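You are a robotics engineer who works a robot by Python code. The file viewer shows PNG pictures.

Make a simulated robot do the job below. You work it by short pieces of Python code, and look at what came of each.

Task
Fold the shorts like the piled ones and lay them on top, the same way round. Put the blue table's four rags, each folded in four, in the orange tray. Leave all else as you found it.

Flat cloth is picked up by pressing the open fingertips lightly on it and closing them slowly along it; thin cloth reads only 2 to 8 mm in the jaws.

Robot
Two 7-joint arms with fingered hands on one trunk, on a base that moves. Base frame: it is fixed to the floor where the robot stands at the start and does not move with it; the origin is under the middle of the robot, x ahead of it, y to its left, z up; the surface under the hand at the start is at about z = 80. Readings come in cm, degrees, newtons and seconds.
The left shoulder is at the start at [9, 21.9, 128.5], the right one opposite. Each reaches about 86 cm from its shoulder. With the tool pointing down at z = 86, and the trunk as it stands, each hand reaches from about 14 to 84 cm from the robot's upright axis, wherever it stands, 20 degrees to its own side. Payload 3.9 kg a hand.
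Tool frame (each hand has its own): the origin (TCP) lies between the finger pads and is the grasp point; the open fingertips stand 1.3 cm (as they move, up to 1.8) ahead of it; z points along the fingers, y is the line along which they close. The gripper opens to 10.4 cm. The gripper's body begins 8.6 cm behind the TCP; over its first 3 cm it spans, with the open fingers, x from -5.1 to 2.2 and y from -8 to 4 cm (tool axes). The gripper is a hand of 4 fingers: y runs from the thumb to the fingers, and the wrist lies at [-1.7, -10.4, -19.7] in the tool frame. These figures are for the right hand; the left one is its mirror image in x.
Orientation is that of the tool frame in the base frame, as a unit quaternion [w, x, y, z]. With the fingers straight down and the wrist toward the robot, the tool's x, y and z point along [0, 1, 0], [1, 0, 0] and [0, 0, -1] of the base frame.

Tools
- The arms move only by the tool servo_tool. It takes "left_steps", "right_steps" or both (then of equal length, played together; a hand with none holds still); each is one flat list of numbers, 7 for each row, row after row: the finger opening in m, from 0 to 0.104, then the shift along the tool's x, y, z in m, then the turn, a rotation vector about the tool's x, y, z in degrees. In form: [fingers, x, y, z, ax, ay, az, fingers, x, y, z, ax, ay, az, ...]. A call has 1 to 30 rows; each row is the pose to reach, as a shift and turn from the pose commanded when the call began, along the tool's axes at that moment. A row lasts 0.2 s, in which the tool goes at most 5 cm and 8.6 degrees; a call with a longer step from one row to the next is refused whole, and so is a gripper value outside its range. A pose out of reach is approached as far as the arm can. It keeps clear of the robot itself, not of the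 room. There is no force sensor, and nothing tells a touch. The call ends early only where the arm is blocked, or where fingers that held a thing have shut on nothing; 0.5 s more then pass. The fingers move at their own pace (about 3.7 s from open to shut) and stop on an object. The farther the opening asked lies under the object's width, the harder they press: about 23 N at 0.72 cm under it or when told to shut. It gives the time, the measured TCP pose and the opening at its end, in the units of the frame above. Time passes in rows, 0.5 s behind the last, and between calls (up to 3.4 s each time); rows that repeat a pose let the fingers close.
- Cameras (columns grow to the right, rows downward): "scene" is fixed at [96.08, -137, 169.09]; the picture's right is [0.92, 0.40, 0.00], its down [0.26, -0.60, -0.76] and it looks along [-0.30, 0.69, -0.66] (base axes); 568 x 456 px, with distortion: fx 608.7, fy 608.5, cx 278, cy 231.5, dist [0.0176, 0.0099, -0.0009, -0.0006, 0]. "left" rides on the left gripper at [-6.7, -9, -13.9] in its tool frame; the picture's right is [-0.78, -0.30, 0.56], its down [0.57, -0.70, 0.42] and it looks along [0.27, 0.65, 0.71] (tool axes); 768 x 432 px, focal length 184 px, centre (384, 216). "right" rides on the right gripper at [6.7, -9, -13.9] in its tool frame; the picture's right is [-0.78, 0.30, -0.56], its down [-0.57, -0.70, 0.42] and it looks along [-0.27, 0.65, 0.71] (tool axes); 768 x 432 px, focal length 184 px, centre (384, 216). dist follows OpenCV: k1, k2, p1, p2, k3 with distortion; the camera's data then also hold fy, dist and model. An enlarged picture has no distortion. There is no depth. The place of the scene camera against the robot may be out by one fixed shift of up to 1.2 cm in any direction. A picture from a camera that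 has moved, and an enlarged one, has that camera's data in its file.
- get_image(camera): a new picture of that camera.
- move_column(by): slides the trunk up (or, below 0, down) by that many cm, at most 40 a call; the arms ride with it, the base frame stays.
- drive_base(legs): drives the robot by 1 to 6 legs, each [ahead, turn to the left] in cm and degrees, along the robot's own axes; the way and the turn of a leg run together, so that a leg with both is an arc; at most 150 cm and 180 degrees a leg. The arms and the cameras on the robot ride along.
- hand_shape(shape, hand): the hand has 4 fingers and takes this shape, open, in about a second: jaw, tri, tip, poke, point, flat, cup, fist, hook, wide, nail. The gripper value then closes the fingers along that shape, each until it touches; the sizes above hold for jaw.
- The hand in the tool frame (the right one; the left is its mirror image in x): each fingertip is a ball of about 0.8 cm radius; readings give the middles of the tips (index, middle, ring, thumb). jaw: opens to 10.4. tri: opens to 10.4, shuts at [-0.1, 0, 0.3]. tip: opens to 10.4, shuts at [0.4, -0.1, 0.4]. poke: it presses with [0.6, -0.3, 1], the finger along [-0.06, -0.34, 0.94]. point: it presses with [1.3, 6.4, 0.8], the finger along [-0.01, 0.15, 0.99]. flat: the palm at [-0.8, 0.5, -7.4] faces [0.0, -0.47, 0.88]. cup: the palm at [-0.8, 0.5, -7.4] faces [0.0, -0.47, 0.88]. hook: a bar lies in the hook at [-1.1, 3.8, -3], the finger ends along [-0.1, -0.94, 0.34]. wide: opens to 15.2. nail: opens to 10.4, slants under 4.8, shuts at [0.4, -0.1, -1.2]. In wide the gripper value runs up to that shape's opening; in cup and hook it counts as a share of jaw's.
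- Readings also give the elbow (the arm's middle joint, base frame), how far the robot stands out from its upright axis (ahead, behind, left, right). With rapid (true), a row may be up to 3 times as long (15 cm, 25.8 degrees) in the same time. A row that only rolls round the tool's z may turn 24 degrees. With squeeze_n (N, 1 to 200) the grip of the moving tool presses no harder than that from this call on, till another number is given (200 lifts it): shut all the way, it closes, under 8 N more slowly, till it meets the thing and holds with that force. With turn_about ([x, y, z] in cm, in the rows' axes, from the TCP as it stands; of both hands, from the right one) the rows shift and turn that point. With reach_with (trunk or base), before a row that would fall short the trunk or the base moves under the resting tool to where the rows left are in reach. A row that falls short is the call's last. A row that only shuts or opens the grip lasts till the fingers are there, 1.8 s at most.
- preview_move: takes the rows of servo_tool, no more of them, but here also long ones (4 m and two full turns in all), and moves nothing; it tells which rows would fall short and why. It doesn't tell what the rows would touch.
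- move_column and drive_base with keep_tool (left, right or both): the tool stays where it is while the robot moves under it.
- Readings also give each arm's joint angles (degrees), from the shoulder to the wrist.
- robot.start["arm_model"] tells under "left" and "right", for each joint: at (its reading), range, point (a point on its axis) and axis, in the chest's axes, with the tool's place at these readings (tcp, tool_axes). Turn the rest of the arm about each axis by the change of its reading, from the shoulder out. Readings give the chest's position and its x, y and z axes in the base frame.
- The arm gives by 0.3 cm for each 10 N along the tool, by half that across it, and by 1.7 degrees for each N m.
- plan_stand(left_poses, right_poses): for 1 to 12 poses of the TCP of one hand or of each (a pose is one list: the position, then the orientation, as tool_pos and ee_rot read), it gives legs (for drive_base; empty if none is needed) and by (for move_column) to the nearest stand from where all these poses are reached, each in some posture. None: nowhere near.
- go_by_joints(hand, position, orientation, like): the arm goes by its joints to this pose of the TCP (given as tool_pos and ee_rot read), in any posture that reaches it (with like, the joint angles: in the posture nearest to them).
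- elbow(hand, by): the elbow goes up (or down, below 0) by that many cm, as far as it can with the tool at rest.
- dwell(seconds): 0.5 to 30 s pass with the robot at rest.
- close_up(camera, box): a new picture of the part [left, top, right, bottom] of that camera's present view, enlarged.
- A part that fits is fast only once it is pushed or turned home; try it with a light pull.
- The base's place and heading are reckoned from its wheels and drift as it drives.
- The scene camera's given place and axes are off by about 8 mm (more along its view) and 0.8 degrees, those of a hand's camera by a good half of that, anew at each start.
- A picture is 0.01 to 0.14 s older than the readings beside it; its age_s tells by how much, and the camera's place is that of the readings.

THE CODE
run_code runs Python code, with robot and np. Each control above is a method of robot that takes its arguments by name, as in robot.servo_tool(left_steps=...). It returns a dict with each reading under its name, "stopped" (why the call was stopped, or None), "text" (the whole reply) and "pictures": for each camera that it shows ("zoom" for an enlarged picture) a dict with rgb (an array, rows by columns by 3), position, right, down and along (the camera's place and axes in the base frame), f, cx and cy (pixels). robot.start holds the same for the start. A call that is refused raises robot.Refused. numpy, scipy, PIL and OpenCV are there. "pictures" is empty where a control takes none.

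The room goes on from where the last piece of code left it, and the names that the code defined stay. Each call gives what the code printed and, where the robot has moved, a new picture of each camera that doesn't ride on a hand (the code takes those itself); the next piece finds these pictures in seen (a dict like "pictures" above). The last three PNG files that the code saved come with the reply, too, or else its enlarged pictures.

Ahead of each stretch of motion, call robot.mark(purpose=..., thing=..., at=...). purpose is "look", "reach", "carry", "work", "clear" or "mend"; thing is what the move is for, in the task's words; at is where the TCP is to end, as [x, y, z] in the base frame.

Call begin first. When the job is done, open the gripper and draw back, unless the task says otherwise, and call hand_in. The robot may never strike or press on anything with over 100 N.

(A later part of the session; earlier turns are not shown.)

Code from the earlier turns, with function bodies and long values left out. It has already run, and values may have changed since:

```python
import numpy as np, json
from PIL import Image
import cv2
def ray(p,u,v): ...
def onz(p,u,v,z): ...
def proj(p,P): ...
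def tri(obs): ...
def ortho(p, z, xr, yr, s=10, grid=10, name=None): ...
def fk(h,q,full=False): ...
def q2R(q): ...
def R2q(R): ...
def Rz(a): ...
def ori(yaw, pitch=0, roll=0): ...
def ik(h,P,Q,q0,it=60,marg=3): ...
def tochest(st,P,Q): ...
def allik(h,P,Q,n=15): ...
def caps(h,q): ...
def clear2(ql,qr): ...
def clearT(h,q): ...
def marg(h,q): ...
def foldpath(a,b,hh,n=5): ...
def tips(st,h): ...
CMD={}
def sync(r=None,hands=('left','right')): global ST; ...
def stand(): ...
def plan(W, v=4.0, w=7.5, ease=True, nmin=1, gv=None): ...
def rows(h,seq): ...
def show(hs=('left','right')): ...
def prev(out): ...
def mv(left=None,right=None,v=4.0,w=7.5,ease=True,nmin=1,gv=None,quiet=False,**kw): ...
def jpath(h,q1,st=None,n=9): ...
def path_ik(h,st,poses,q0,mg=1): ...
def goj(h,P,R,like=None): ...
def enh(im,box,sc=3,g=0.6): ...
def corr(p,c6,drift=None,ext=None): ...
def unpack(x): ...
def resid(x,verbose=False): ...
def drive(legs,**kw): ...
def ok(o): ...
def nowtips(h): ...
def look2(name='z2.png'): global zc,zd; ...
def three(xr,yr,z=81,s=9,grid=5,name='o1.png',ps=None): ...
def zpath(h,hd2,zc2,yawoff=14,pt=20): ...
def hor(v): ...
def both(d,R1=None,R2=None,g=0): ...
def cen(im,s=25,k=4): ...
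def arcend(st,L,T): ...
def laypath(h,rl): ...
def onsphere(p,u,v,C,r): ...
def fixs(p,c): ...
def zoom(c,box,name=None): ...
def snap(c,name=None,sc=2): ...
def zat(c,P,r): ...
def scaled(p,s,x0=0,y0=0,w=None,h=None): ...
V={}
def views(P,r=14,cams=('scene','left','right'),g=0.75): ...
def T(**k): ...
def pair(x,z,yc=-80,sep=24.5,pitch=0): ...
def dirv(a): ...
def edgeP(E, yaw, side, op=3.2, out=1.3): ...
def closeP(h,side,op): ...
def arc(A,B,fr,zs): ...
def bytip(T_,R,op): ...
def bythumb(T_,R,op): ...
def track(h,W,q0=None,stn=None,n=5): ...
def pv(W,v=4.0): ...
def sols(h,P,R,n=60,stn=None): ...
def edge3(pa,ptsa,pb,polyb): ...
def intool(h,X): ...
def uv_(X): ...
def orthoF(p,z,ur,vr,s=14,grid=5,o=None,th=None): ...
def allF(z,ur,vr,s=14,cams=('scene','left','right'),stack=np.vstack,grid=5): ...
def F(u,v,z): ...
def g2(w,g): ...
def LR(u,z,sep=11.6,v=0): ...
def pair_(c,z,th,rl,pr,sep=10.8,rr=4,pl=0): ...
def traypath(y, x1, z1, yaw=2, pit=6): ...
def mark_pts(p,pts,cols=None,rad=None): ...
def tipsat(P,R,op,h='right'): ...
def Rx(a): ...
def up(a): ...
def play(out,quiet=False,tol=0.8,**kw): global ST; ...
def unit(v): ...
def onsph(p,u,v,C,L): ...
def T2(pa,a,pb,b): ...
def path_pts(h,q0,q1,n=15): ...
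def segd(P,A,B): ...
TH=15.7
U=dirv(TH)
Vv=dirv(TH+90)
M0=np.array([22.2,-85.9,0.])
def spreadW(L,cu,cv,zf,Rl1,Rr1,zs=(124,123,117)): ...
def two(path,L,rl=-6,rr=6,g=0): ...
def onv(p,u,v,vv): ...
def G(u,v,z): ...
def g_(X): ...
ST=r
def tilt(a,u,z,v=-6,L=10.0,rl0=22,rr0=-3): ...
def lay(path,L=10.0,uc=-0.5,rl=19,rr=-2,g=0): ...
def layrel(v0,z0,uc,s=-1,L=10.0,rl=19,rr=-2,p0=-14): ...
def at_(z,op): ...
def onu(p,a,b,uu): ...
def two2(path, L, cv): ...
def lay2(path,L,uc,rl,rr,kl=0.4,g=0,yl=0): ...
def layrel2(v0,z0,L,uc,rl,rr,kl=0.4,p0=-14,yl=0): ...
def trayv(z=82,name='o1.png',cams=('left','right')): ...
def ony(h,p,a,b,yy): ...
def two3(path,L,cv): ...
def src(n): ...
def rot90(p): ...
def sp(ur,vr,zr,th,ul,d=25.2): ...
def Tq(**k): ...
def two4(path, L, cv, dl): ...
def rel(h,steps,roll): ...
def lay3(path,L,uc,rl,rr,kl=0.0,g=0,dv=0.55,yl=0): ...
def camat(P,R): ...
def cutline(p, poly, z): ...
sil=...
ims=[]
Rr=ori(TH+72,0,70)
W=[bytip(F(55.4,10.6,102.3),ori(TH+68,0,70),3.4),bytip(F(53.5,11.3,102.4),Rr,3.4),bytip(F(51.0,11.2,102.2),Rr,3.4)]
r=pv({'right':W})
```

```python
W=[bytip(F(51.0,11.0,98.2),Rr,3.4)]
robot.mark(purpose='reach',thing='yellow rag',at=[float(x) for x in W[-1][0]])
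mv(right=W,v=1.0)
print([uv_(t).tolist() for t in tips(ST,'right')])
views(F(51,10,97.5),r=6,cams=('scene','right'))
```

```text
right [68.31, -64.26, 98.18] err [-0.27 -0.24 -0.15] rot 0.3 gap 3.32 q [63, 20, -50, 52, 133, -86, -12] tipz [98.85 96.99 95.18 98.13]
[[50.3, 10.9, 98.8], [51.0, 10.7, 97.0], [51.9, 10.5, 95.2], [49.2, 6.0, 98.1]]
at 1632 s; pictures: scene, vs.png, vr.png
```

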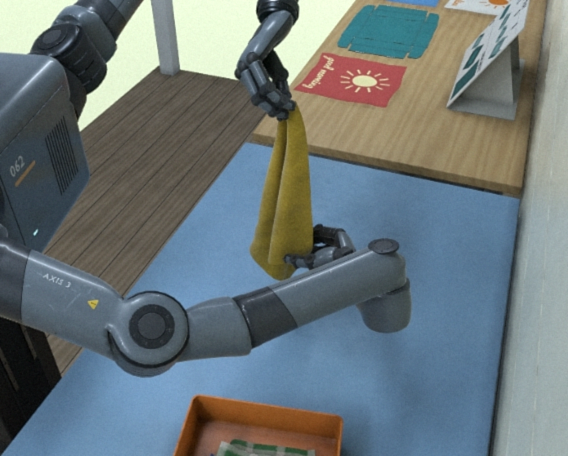

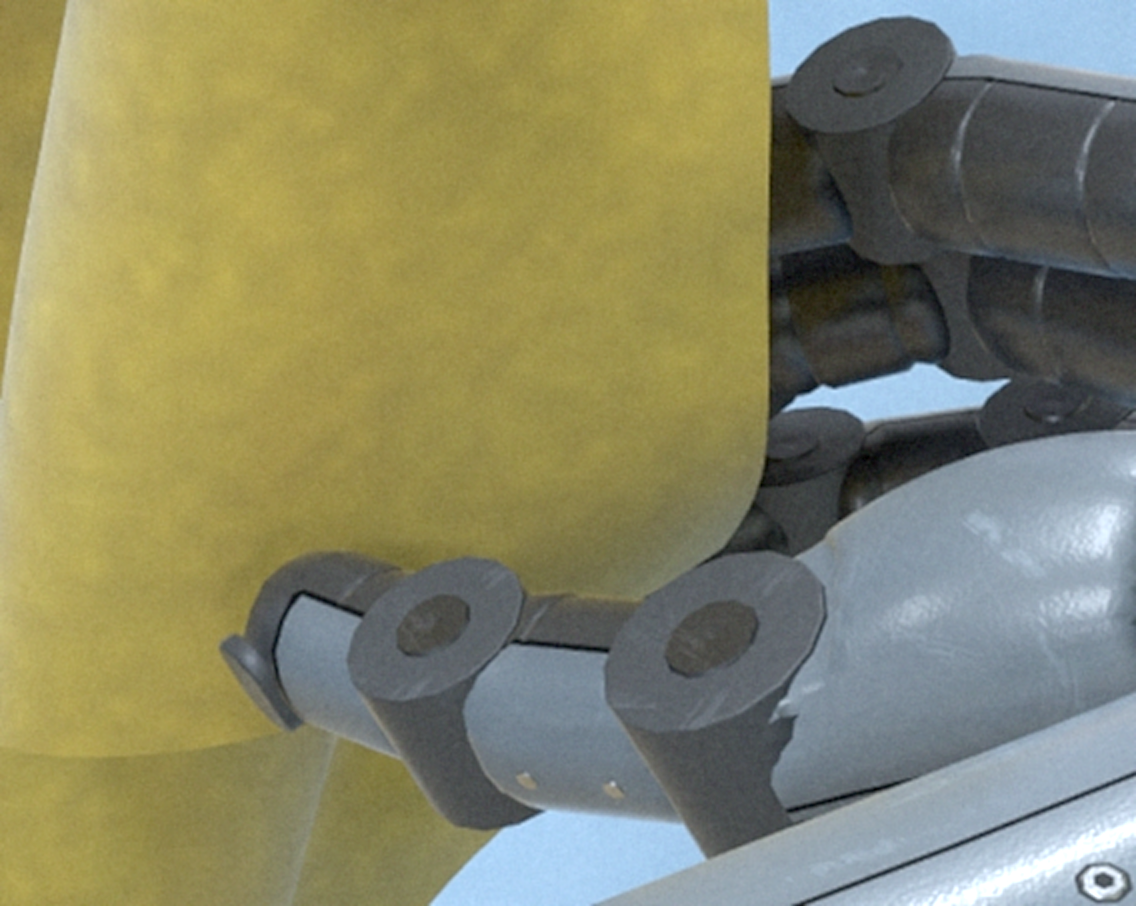

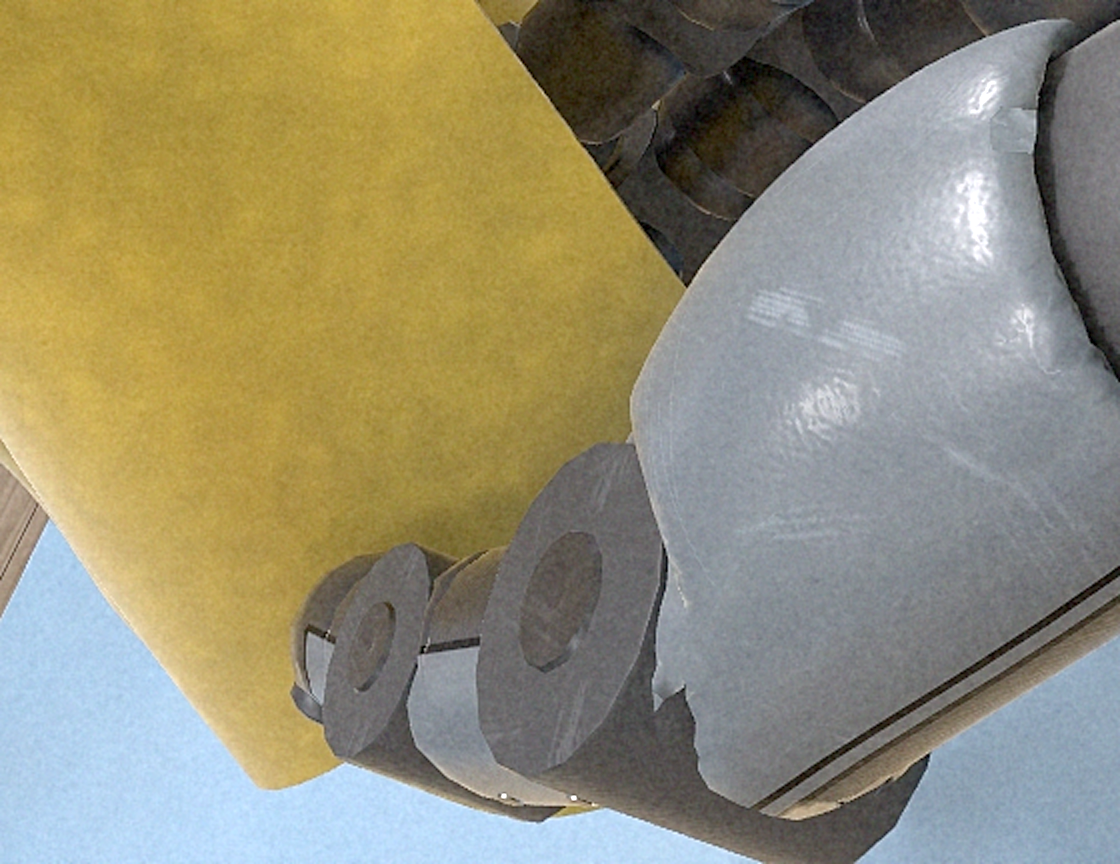

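```python
print([np.round(onv(V['s'],757,492,vv),1) for vv in (8,9,10)],[np.round(onv(V['s'],640,598,vv),1) for vv in (8,9,10)])
W=[bytip(F(51.0,10.7,98.6),Rr,2.2),bytip(F(51.0,10.4,98.7),Rr,1.1),bytip(F(51.0,10.3,98.7),Rr,0.0)]
robot.mark(purpose='reach',thing='yellow rag',at=[float(x) for x in W[-1][0]])
mv(right=W,v=1.0,gv=0.5)
views(F(51,9.5,98),r=6,cams=('scene','right'))
print(np.linalg.norm(CMD['left'][0]-CMD['right'][0]))
```

```text
[array([52.9,  8. , 99. ]), array([52.9,  9. , 98.1]), array([52.8, 10. , 97.2])] [array([51.9,  8. , 97.5]), array([51.8,  9. , 96.6]), array([51.7, 10. , 95.7])]
right [68.59, -63.29, 98.72] err [-0.24 -0.29 -0.11] rot 0.3 gap 0.72 q [65, 18, -50, 49, 133, -87, -12] tipz [99.35 97.61 95.81 98.72]
25.548910824284658
at 1636 s; pictures: scene, vs.png, vr.png
```

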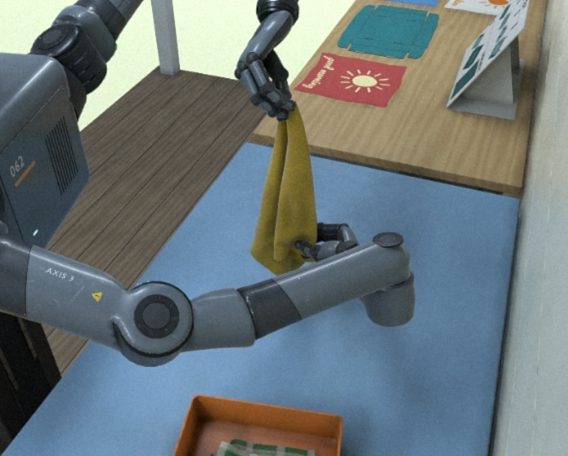

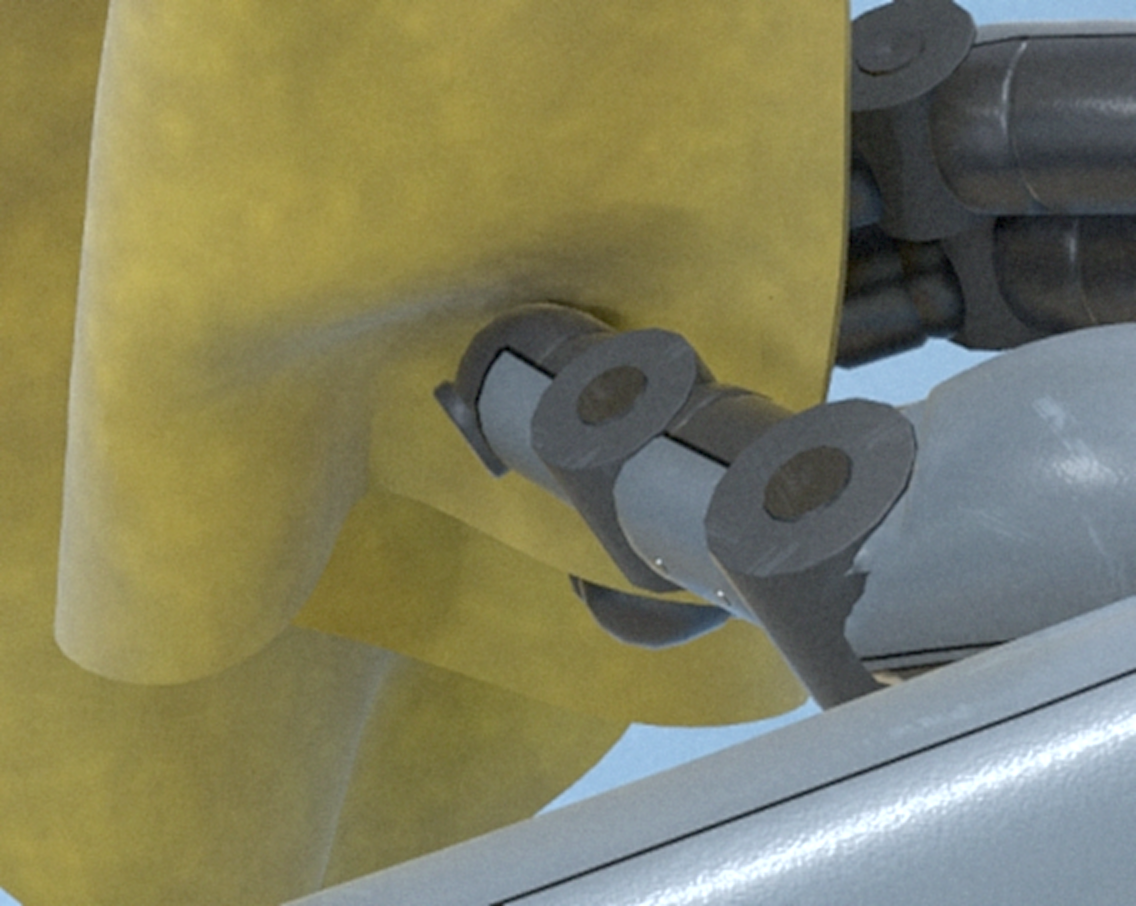

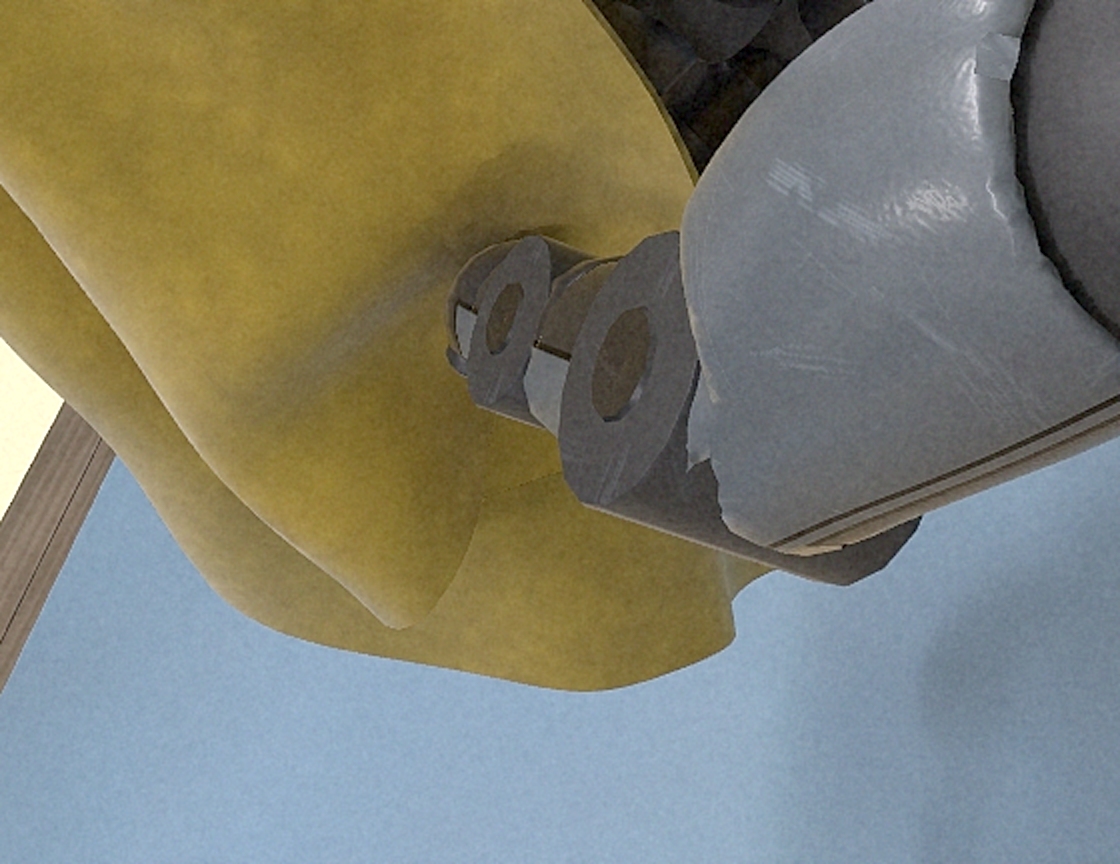

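```python
r=robot.get_image(camera='left'); print(r['text'][:700])
z=zat('left',F(52,10,99),7); Image.fromarray(z['rgb']).save('vl.png')
views(F(51,9.5,101),r=10,cams=('scene','right'))
```

```text
taken
at 1636 s; pictures: vl.png, vs.png, vr.png
```

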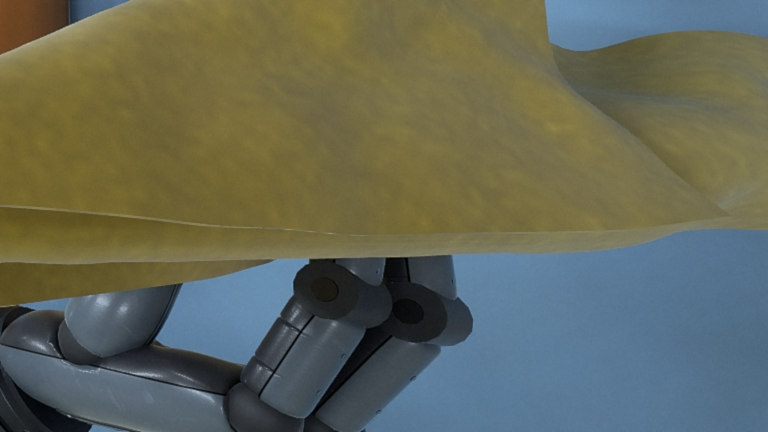

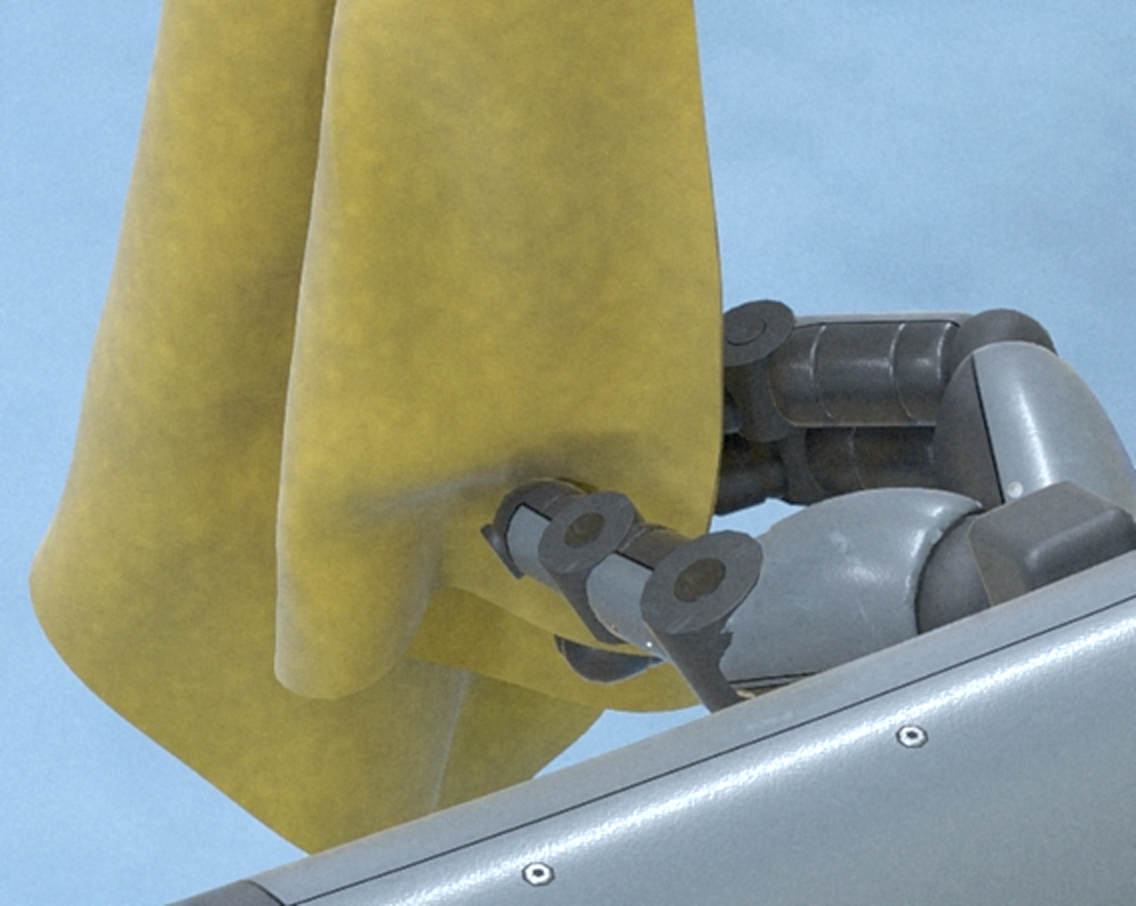

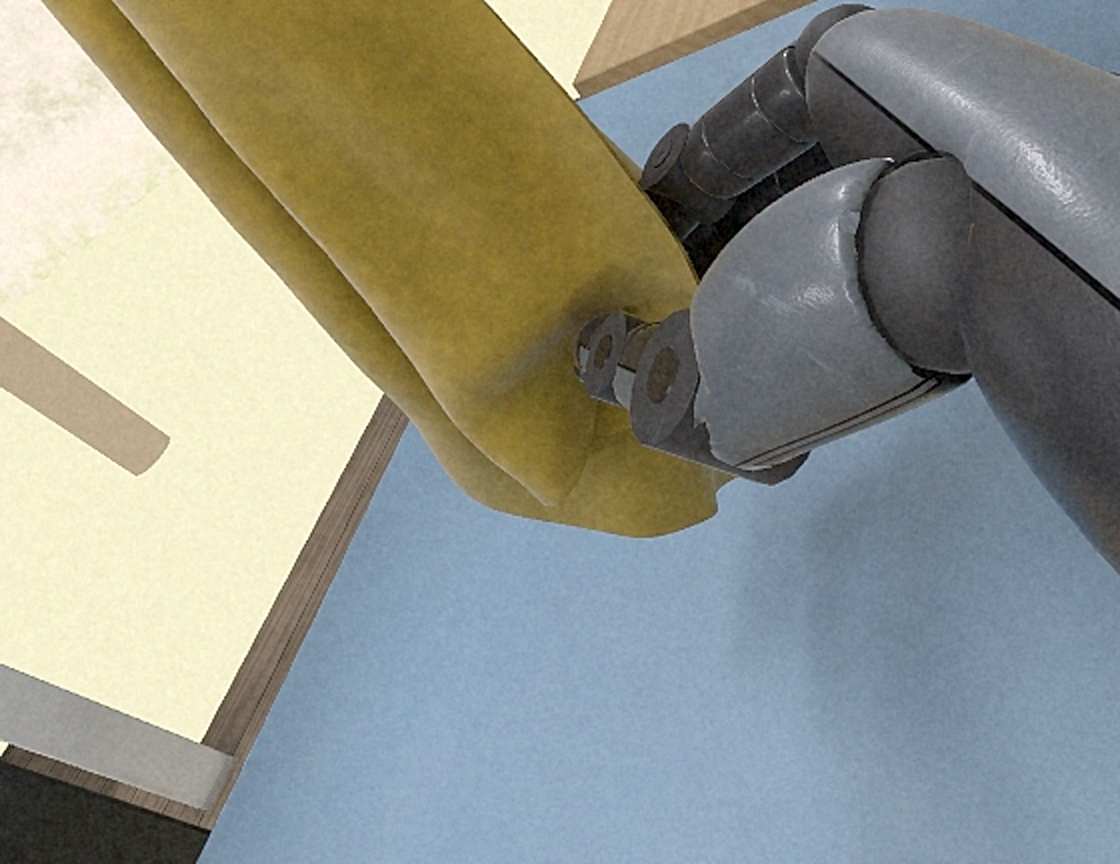

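```python
import linecache
ks=[k for k in linecache.cache if k.startswith('code')]
hits=[k for k in ks if any('two2(' in l for l in linecache.cache[k][2])]
print(hits)
n1=int([h for h in hits if int(h[4:])<580][-1][4:])
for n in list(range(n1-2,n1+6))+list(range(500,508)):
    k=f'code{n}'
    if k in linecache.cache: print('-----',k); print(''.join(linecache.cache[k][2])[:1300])
```

```text
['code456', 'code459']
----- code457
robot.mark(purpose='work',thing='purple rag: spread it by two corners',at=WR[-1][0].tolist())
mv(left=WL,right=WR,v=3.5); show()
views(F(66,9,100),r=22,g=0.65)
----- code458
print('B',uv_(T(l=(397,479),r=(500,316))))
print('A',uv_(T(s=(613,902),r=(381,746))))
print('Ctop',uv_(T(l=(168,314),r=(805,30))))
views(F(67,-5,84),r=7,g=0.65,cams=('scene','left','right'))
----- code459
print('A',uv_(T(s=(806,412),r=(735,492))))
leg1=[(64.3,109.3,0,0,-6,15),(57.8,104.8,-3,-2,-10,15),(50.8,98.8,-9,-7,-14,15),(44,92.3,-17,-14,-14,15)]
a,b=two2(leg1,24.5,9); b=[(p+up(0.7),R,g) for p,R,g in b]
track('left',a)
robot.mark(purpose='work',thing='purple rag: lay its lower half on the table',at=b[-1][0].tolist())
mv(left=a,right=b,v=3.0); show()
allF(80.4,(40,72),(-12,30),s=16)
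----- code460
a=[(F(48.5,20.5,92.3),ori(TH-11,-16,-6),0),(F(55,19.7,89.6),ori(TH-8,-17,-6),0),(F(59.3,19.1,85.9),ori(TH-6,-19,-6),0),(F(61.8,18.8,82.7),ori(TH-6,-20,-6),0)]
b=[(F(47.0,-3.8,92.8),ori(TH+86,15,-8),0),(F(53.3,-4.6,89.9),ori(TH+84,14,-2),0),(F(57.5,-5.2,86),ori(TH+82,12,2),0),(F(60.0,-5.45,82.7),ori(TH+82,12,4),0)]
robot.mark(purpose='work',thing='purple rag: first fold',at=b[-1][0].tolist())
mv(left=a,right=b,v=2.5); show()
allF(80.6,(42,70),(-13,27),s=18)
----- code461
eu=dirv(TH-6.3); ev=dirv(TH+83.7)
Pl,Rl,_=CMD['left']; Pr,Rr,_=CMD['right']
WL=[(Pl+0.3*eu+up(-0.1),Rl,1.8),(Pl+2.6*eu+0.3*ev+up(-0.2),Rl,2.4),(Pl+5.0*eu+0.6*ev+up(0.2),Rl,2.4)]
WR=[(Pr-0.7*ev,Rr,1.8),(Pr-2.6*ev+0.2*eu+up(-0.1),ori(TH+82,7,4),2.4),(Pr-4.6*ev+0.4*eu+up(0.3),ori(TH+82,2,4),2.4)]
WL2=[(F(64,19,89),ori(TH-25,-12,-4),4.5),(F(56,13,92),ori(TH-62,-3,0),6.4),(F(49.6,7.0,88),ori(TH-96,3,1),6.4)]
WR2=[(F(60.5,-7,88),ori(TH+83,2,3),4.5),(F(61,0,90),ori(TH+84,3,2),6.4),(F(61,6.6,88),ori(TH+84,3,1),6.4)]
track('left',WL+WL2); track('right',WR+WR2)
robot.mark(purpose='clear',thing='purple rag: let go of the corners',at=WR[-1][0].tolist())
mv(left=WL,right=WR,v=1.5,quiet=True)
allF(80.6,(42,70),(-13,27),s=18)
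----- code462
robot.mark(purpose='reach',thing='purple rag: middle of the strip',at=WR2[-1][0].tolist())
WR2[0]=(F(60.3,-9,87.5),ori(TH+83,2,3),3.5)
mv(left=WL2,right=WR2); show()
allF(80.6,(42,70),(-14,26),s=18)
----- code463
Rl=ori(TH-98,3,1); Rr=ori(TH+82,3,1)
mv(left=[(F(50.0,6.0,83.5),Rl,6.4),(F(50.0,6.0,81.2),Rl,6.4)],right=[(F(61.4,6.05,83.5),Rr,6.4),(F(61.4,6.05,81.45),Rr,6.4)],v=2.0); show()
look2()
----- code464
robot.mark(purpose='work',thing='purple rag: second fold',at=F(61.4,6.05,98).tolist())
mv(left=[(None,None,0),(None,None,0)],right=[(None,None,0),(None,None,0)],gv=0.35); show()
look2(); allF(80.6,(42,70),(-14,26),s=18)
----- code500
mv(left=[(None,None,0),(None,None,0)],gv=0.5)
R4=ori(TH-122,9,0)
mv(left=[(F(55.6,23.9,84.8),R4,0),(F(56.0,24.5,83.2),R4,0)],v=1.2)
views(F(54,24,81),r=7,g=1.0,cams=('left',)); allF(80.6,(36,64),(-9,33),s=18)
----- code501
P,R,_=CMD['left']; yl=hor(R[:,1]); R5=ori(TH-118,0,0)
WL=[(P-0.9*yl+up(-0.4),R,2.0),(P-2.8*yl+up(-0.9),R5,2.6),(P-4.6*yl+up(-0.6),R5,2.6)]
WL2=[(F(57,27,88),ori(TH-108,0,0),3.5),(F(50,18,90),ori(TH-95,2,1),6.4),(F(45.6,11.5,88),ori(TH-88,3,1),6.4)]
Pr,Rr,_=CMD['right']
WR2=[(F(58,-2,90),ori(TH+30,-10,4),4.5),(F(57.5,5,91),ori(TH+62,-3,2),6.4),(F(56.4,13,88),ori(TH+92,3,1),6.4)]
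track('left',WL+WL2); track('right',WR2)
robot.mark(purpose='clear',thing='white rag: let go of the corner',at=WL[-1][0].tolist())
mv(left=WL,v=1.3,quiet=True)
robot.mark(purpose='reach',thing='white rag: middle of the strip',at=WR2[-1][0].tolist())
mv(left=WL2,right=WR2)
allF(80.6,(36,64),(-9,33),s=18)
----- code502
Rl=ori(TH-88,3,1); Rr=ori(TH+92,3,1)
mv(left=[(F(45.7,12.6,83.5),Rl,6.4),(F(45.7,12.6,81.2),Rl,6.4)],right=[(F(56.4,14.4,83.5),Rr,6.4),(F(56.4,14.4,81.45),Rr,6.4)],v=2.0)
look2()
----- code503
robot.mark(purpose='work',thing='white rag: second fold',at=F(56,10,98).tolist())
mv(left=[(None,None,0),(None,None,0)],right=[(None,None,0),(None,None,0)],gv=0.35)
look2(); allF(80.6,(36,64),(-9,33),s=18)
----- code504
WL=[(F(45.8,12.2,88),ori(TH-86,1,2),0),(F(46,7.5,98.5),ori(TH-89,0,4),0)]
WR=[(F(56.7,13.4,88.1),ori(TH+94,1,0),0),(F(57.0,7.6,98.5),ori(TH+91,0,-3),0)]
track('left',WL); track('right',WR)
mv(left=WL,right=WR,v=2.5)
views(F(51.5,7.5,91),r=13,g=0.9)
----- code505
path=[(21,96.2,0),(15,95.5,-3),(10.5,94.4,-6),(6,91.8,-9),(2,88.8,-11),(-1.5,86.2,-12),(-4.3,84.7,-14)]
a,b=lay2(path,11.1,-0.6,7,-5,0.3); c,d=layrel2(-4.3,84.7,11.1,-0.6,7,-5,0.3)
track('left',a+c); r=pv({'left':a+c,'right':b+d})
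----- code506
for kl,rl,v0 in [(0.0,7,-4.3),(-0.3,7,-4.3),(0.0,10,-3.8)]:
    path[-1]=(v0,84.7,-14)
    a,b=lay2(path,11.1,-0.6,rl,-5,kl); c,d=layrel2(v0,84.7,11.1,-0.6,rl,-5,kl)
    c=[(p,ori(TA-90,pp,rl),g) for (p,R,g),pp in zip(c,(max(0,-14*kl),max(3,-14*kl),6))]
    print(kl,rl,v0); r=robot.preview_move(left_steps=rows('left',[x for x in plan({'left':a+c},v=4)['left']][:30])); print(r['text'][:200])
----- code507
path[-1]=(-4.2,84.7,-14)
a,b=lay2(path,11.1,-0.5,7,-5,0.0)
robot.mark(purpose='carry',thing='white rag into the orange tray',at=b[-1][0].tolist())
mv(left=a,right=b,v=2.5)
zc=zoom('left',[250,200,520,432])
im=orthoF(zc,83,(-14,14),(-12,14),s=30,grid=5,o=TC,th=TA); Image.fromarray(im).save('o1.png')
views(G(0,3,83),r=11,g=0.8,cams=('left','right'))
at 1636 s; pictures: none, as the robot has not moved
```

```python
L=25.8; cv=9
def spl(ul,vl,zl,th,ur,d=25.5):
    s=np.sin(np.radians(th))*d; dv=np.sqrt(max(s*s-(ul-ur)**2,0)); return F(ul,vl,zl),F(ur,vl-dv,zl-np.cos(np.radians(th))*d)
K=[(spl(50,14,124,33,54.5,25.4),ori(TH-118,3,33),ori(TH+46,0,55)),
   (spl(55,18,123,60,58,25.5),ori(TH-106,6,22),ori(TH+25,0,35)),
   (spl(60,20.8,118,78,61.5,25.6),ori(TH-99,8,12),ori(TH+10,3,18)),
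   ((F(64.5,cv+L/2,113.5),F(64.5,cv-L/2,113.5)),ori(TH-95,10,7),ori(TH,8,6))]
WL=[(k[0][0],k[1],0) for k in K]; WR=[(k[0][1],k[2],0) for k in K]
track('right',WR); track('left',WL)
o=plan({'left':WL,'right':WR},v=3,w=6.5); print(np.round([np.linalg.norm(a[0]-b[0]) for a,b in zip(o['left'],o['right'])],1))
r=pv({'left':WL,'right':WR})
if 'every row is in reach' in r['text']:
    robot.mark(purpose='work',thing='yellow rag',at=[float(x) for x in WR[-1][0]])
    mv(left=WL,right=WR,v=3,w=6.5)
```

```text
right [ 74. -70. 103.] [ 44  38 -31  93 106 -69  14] 0.0
right [ 79. -74. 110.] [ 49  54 -33 111  83 -63  43] 0.0
right [ 83. -73. 113.] [ 64  56 -48 113  62 -69  64] 0.0
right [ 85. -72. 114.] [ 79  54 -64 109  52 -76  77] 0.0
left [ 67. -59. 124.] [ 74  89 -39 114 141 -69 -79] 0.0
left [ 70. -54. 123.] [ 62  73 -23 101 125 -84 -62] 0.0
left [ 74. -50. 118.] [ 64  64 -28  86 119 -90 -61] 0.0
left [ 78. -47. 114.] [ 67  56 -33  70 116 -91 -66] 0.0
[25.5 25.4 25.3 25.3 25.3 25.4 25.3 25.2 25.2 25.4 25.6 25.6 25.5 25.6
 25.7 25.7 25.8 25.8]
every row is in reach
left fingertips at the last pose, as now bent (base frame): [[77.9, -47.6, 113.0], [79.8, -47.8, 113.2], [81.4, -46.8, 113.8], [79.1, -46.8, 113.1]]
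right fingertips at the last pose, as now bent (base frame): [[86.1, -71.2, 113.3], [86.5, -73.0, 113.1], [86.6, -75.0, 113.1], [85.0, -72.4, 113.5]]
left [78.59, -47.52, 113.34] err [ 0.22 -0.16 -0.16] rot 0.2 gap 0.0 q [91, 66, -76, 66, 145, -79, -78] tipz [112.94 113.07 113.69 113.05]
right [85.15, -72.17, 113.38] err [-0.2   0.03 -0.12] rot 0.4 gap 0.56 q [89, 58, -76, 111, 56, -69, 82] tipz [113.22 113.04 113.   113.49]
at 1640 s; pictures: scene
```

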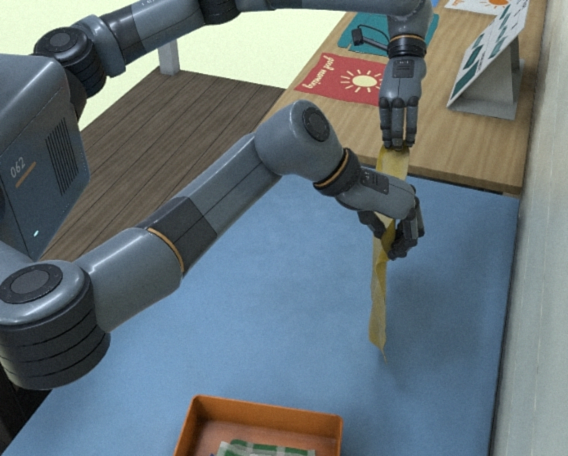

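```python
views(F(64.5,9,99),r=24); look2()
```

```text
at 1642 s; pictures: vl.png, vr.png, z2.png
```

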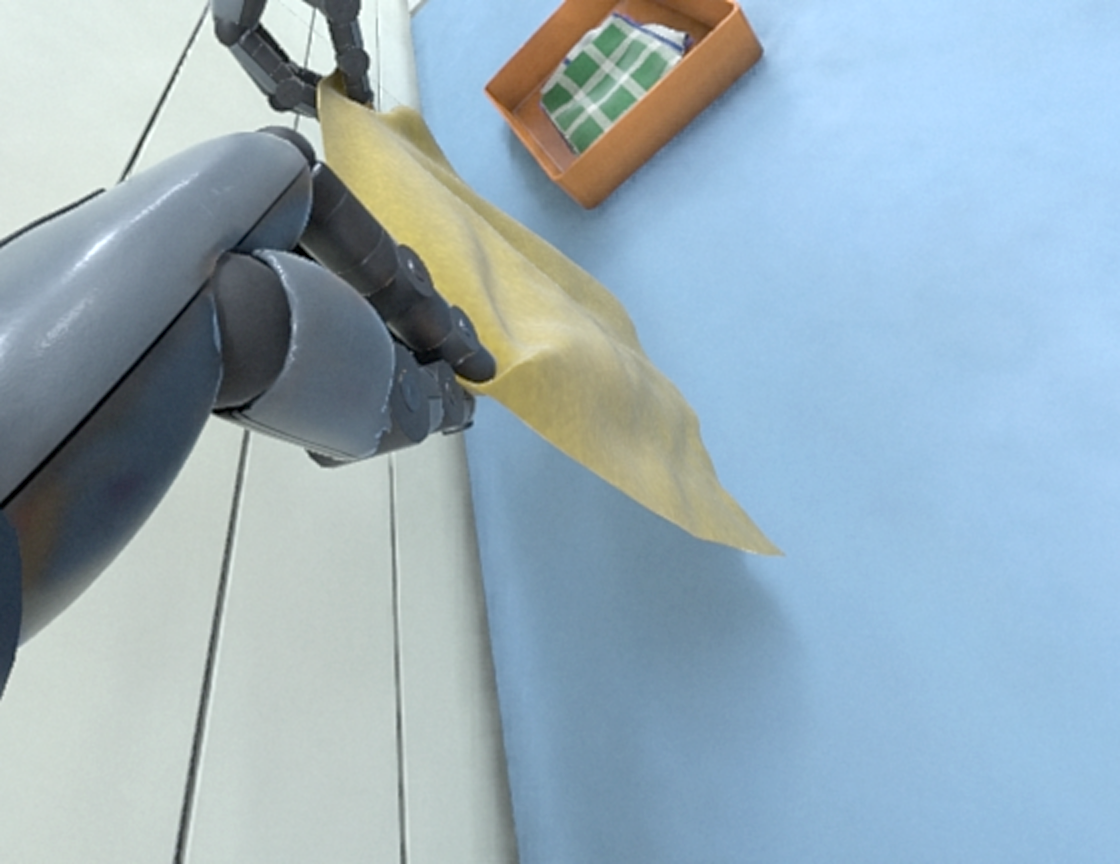

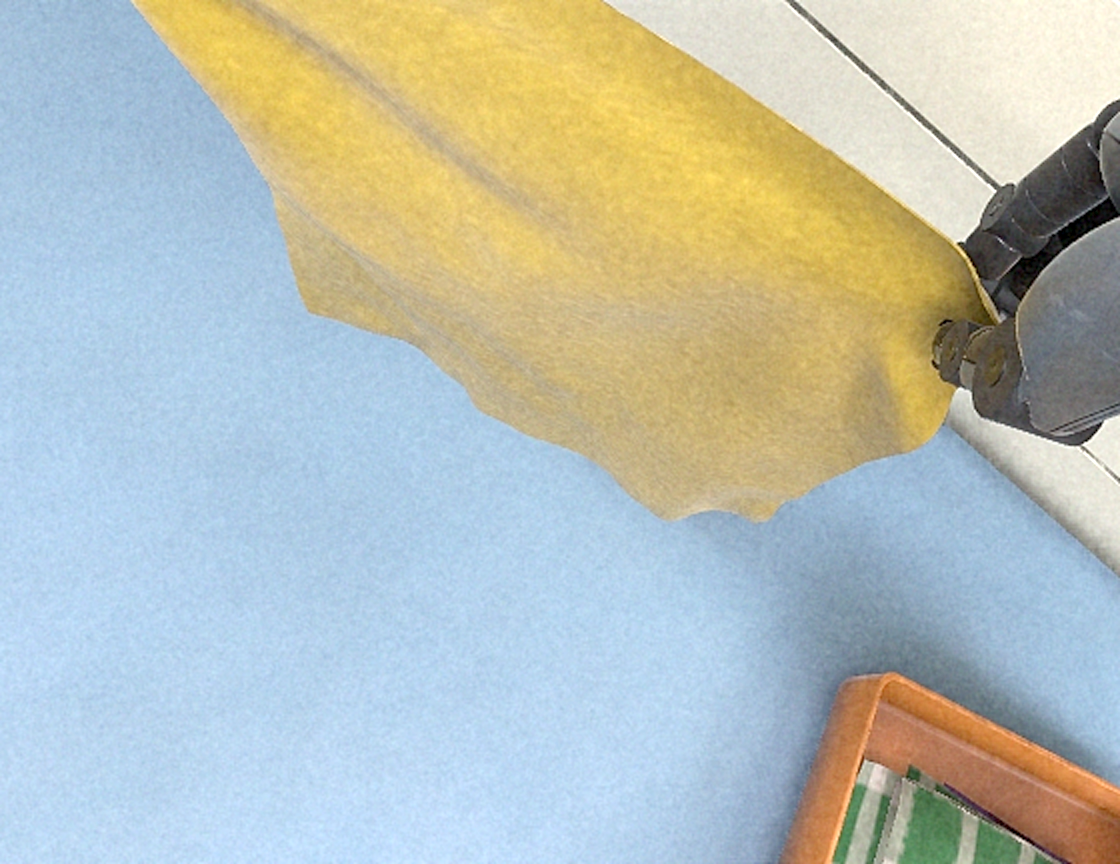

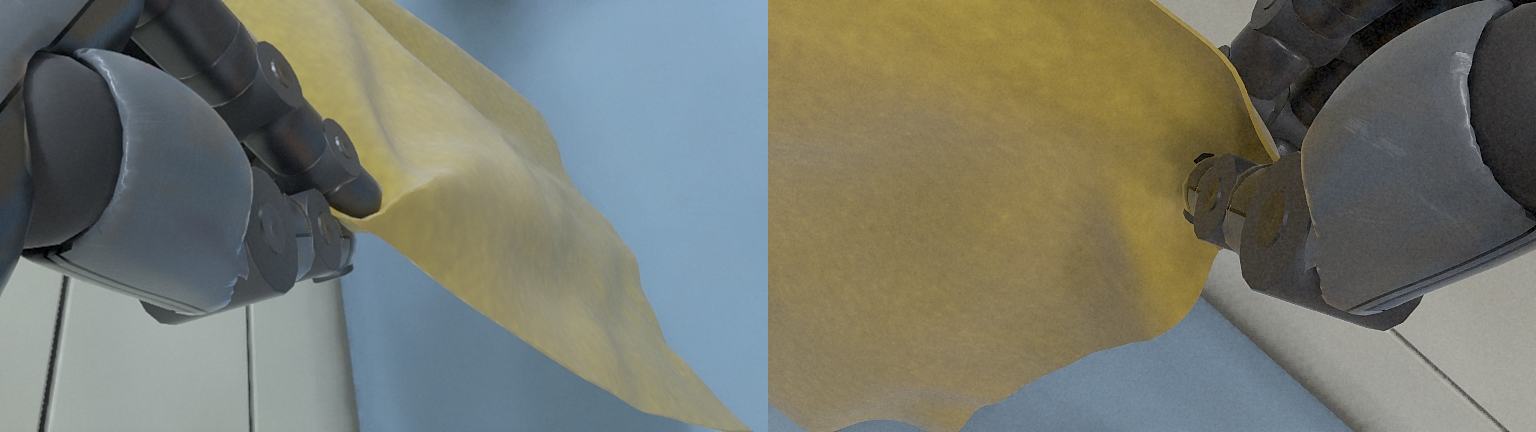

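```python
A=T(l=(785,555),r=(308,311)); print(uv_(A))
V['r0']=V['r']
views(F(64.5,-5,86),r=7,cams=('scene','right'))
z=zat('right',CMD['left'][0],7); V['l2']=z; Image.fromarray((255*(z['rgb']/255.)**0.7).astype(np.uint8)).save('vl.png')
```

```text
[ 77.9 -46.4  88.4] [0.21 0.21]
[64.4 23.  88.4]
at 1642 s; pictures: vs.png, vr.png, vl.png
```

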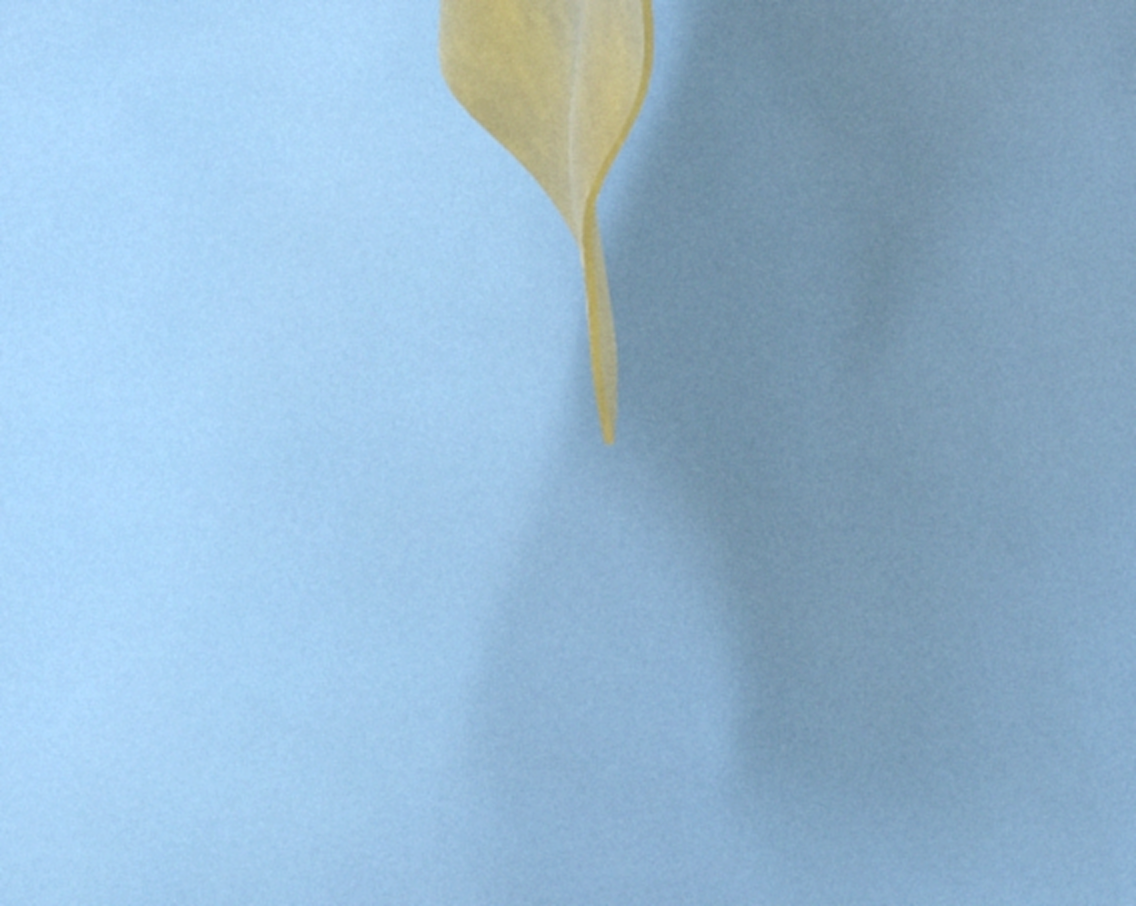

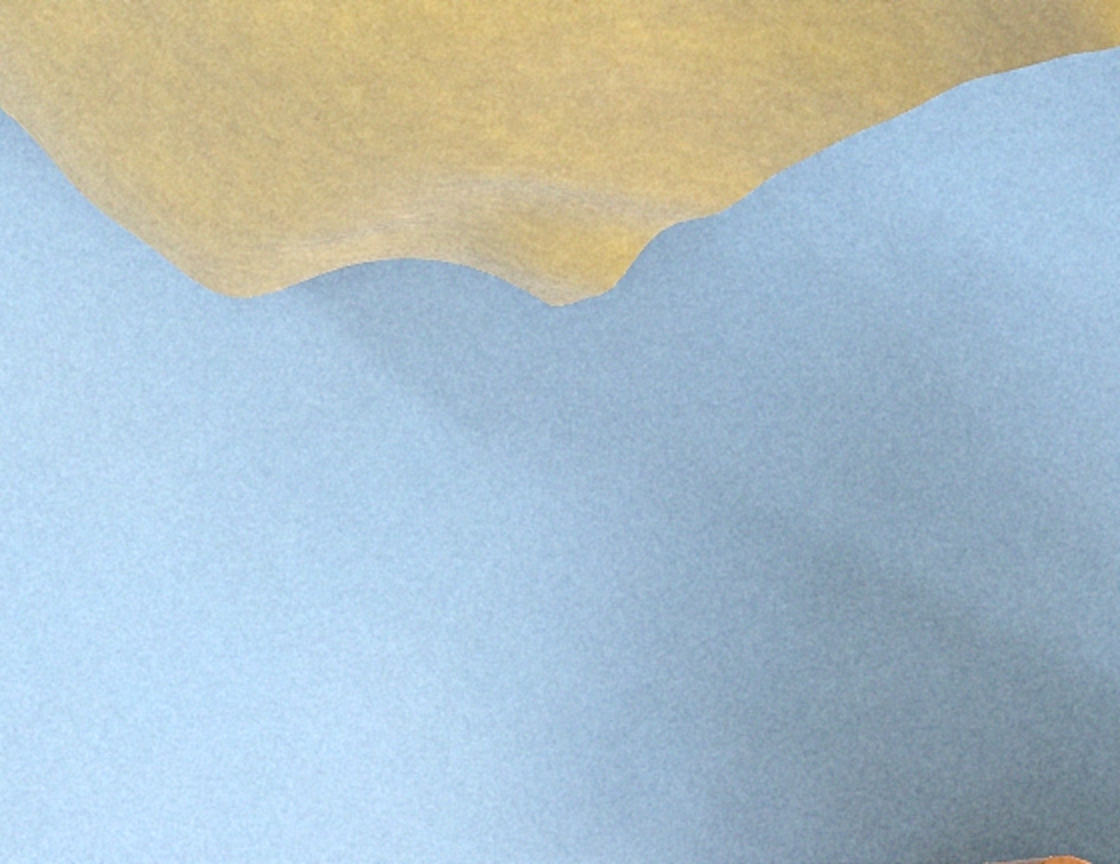

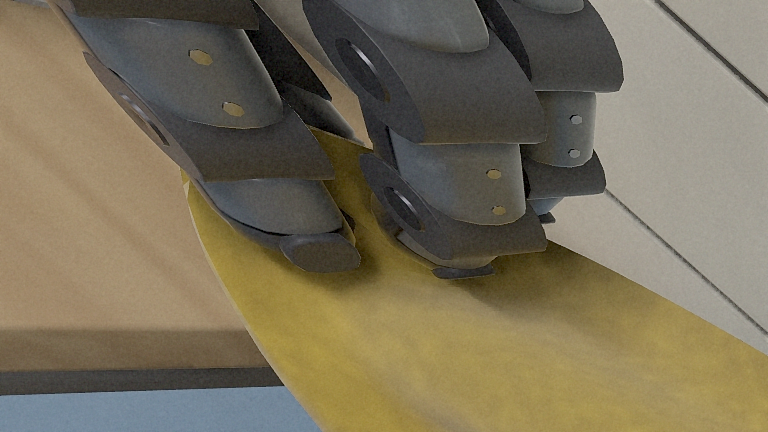

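```python
B=T(s=(610,443),r=(556,306)); print(uv_(B), np.linalg.norm(A-B))
print([np.round(onu(V['r'],556,306,uu),1) for uu in (64.5,65,65.5)])
zs=scaled(zat('scene',CMD['right'][0],6),2); V['s']=zs; Image.fromarray((255*(zs['rgb']/230.).clip(0,1)**0.7).astype(np.uint8)).save('vs.png')
zs=scaled(zat('scene',CMD['left'][0],6),2); V['s2']=zs; Image.fromarray((255*(zs['rgb']/230.).clip(0,1)**0.7).astype(np.uint8)).save('vr.png')
z=zat('left',CMD['right'][0],6); V['l']=z; Image.fromarray((255*(z['rgb']/255.)**0.7).astype(np.uint8)).save('vl.png')
```

```text
[ 86.4 -72.4  85.5] [0.36 0.36]
[65.4 -4.4 85.5] 27.54335802349896
[array([ 85.3, -72.1,  89.8]), array([ 85.9, -72.1,  88.1]), array([ 86.4, -72.2,  86.4])]
at 1642 s; pictures: vs.png, vr.png, vl.png
```

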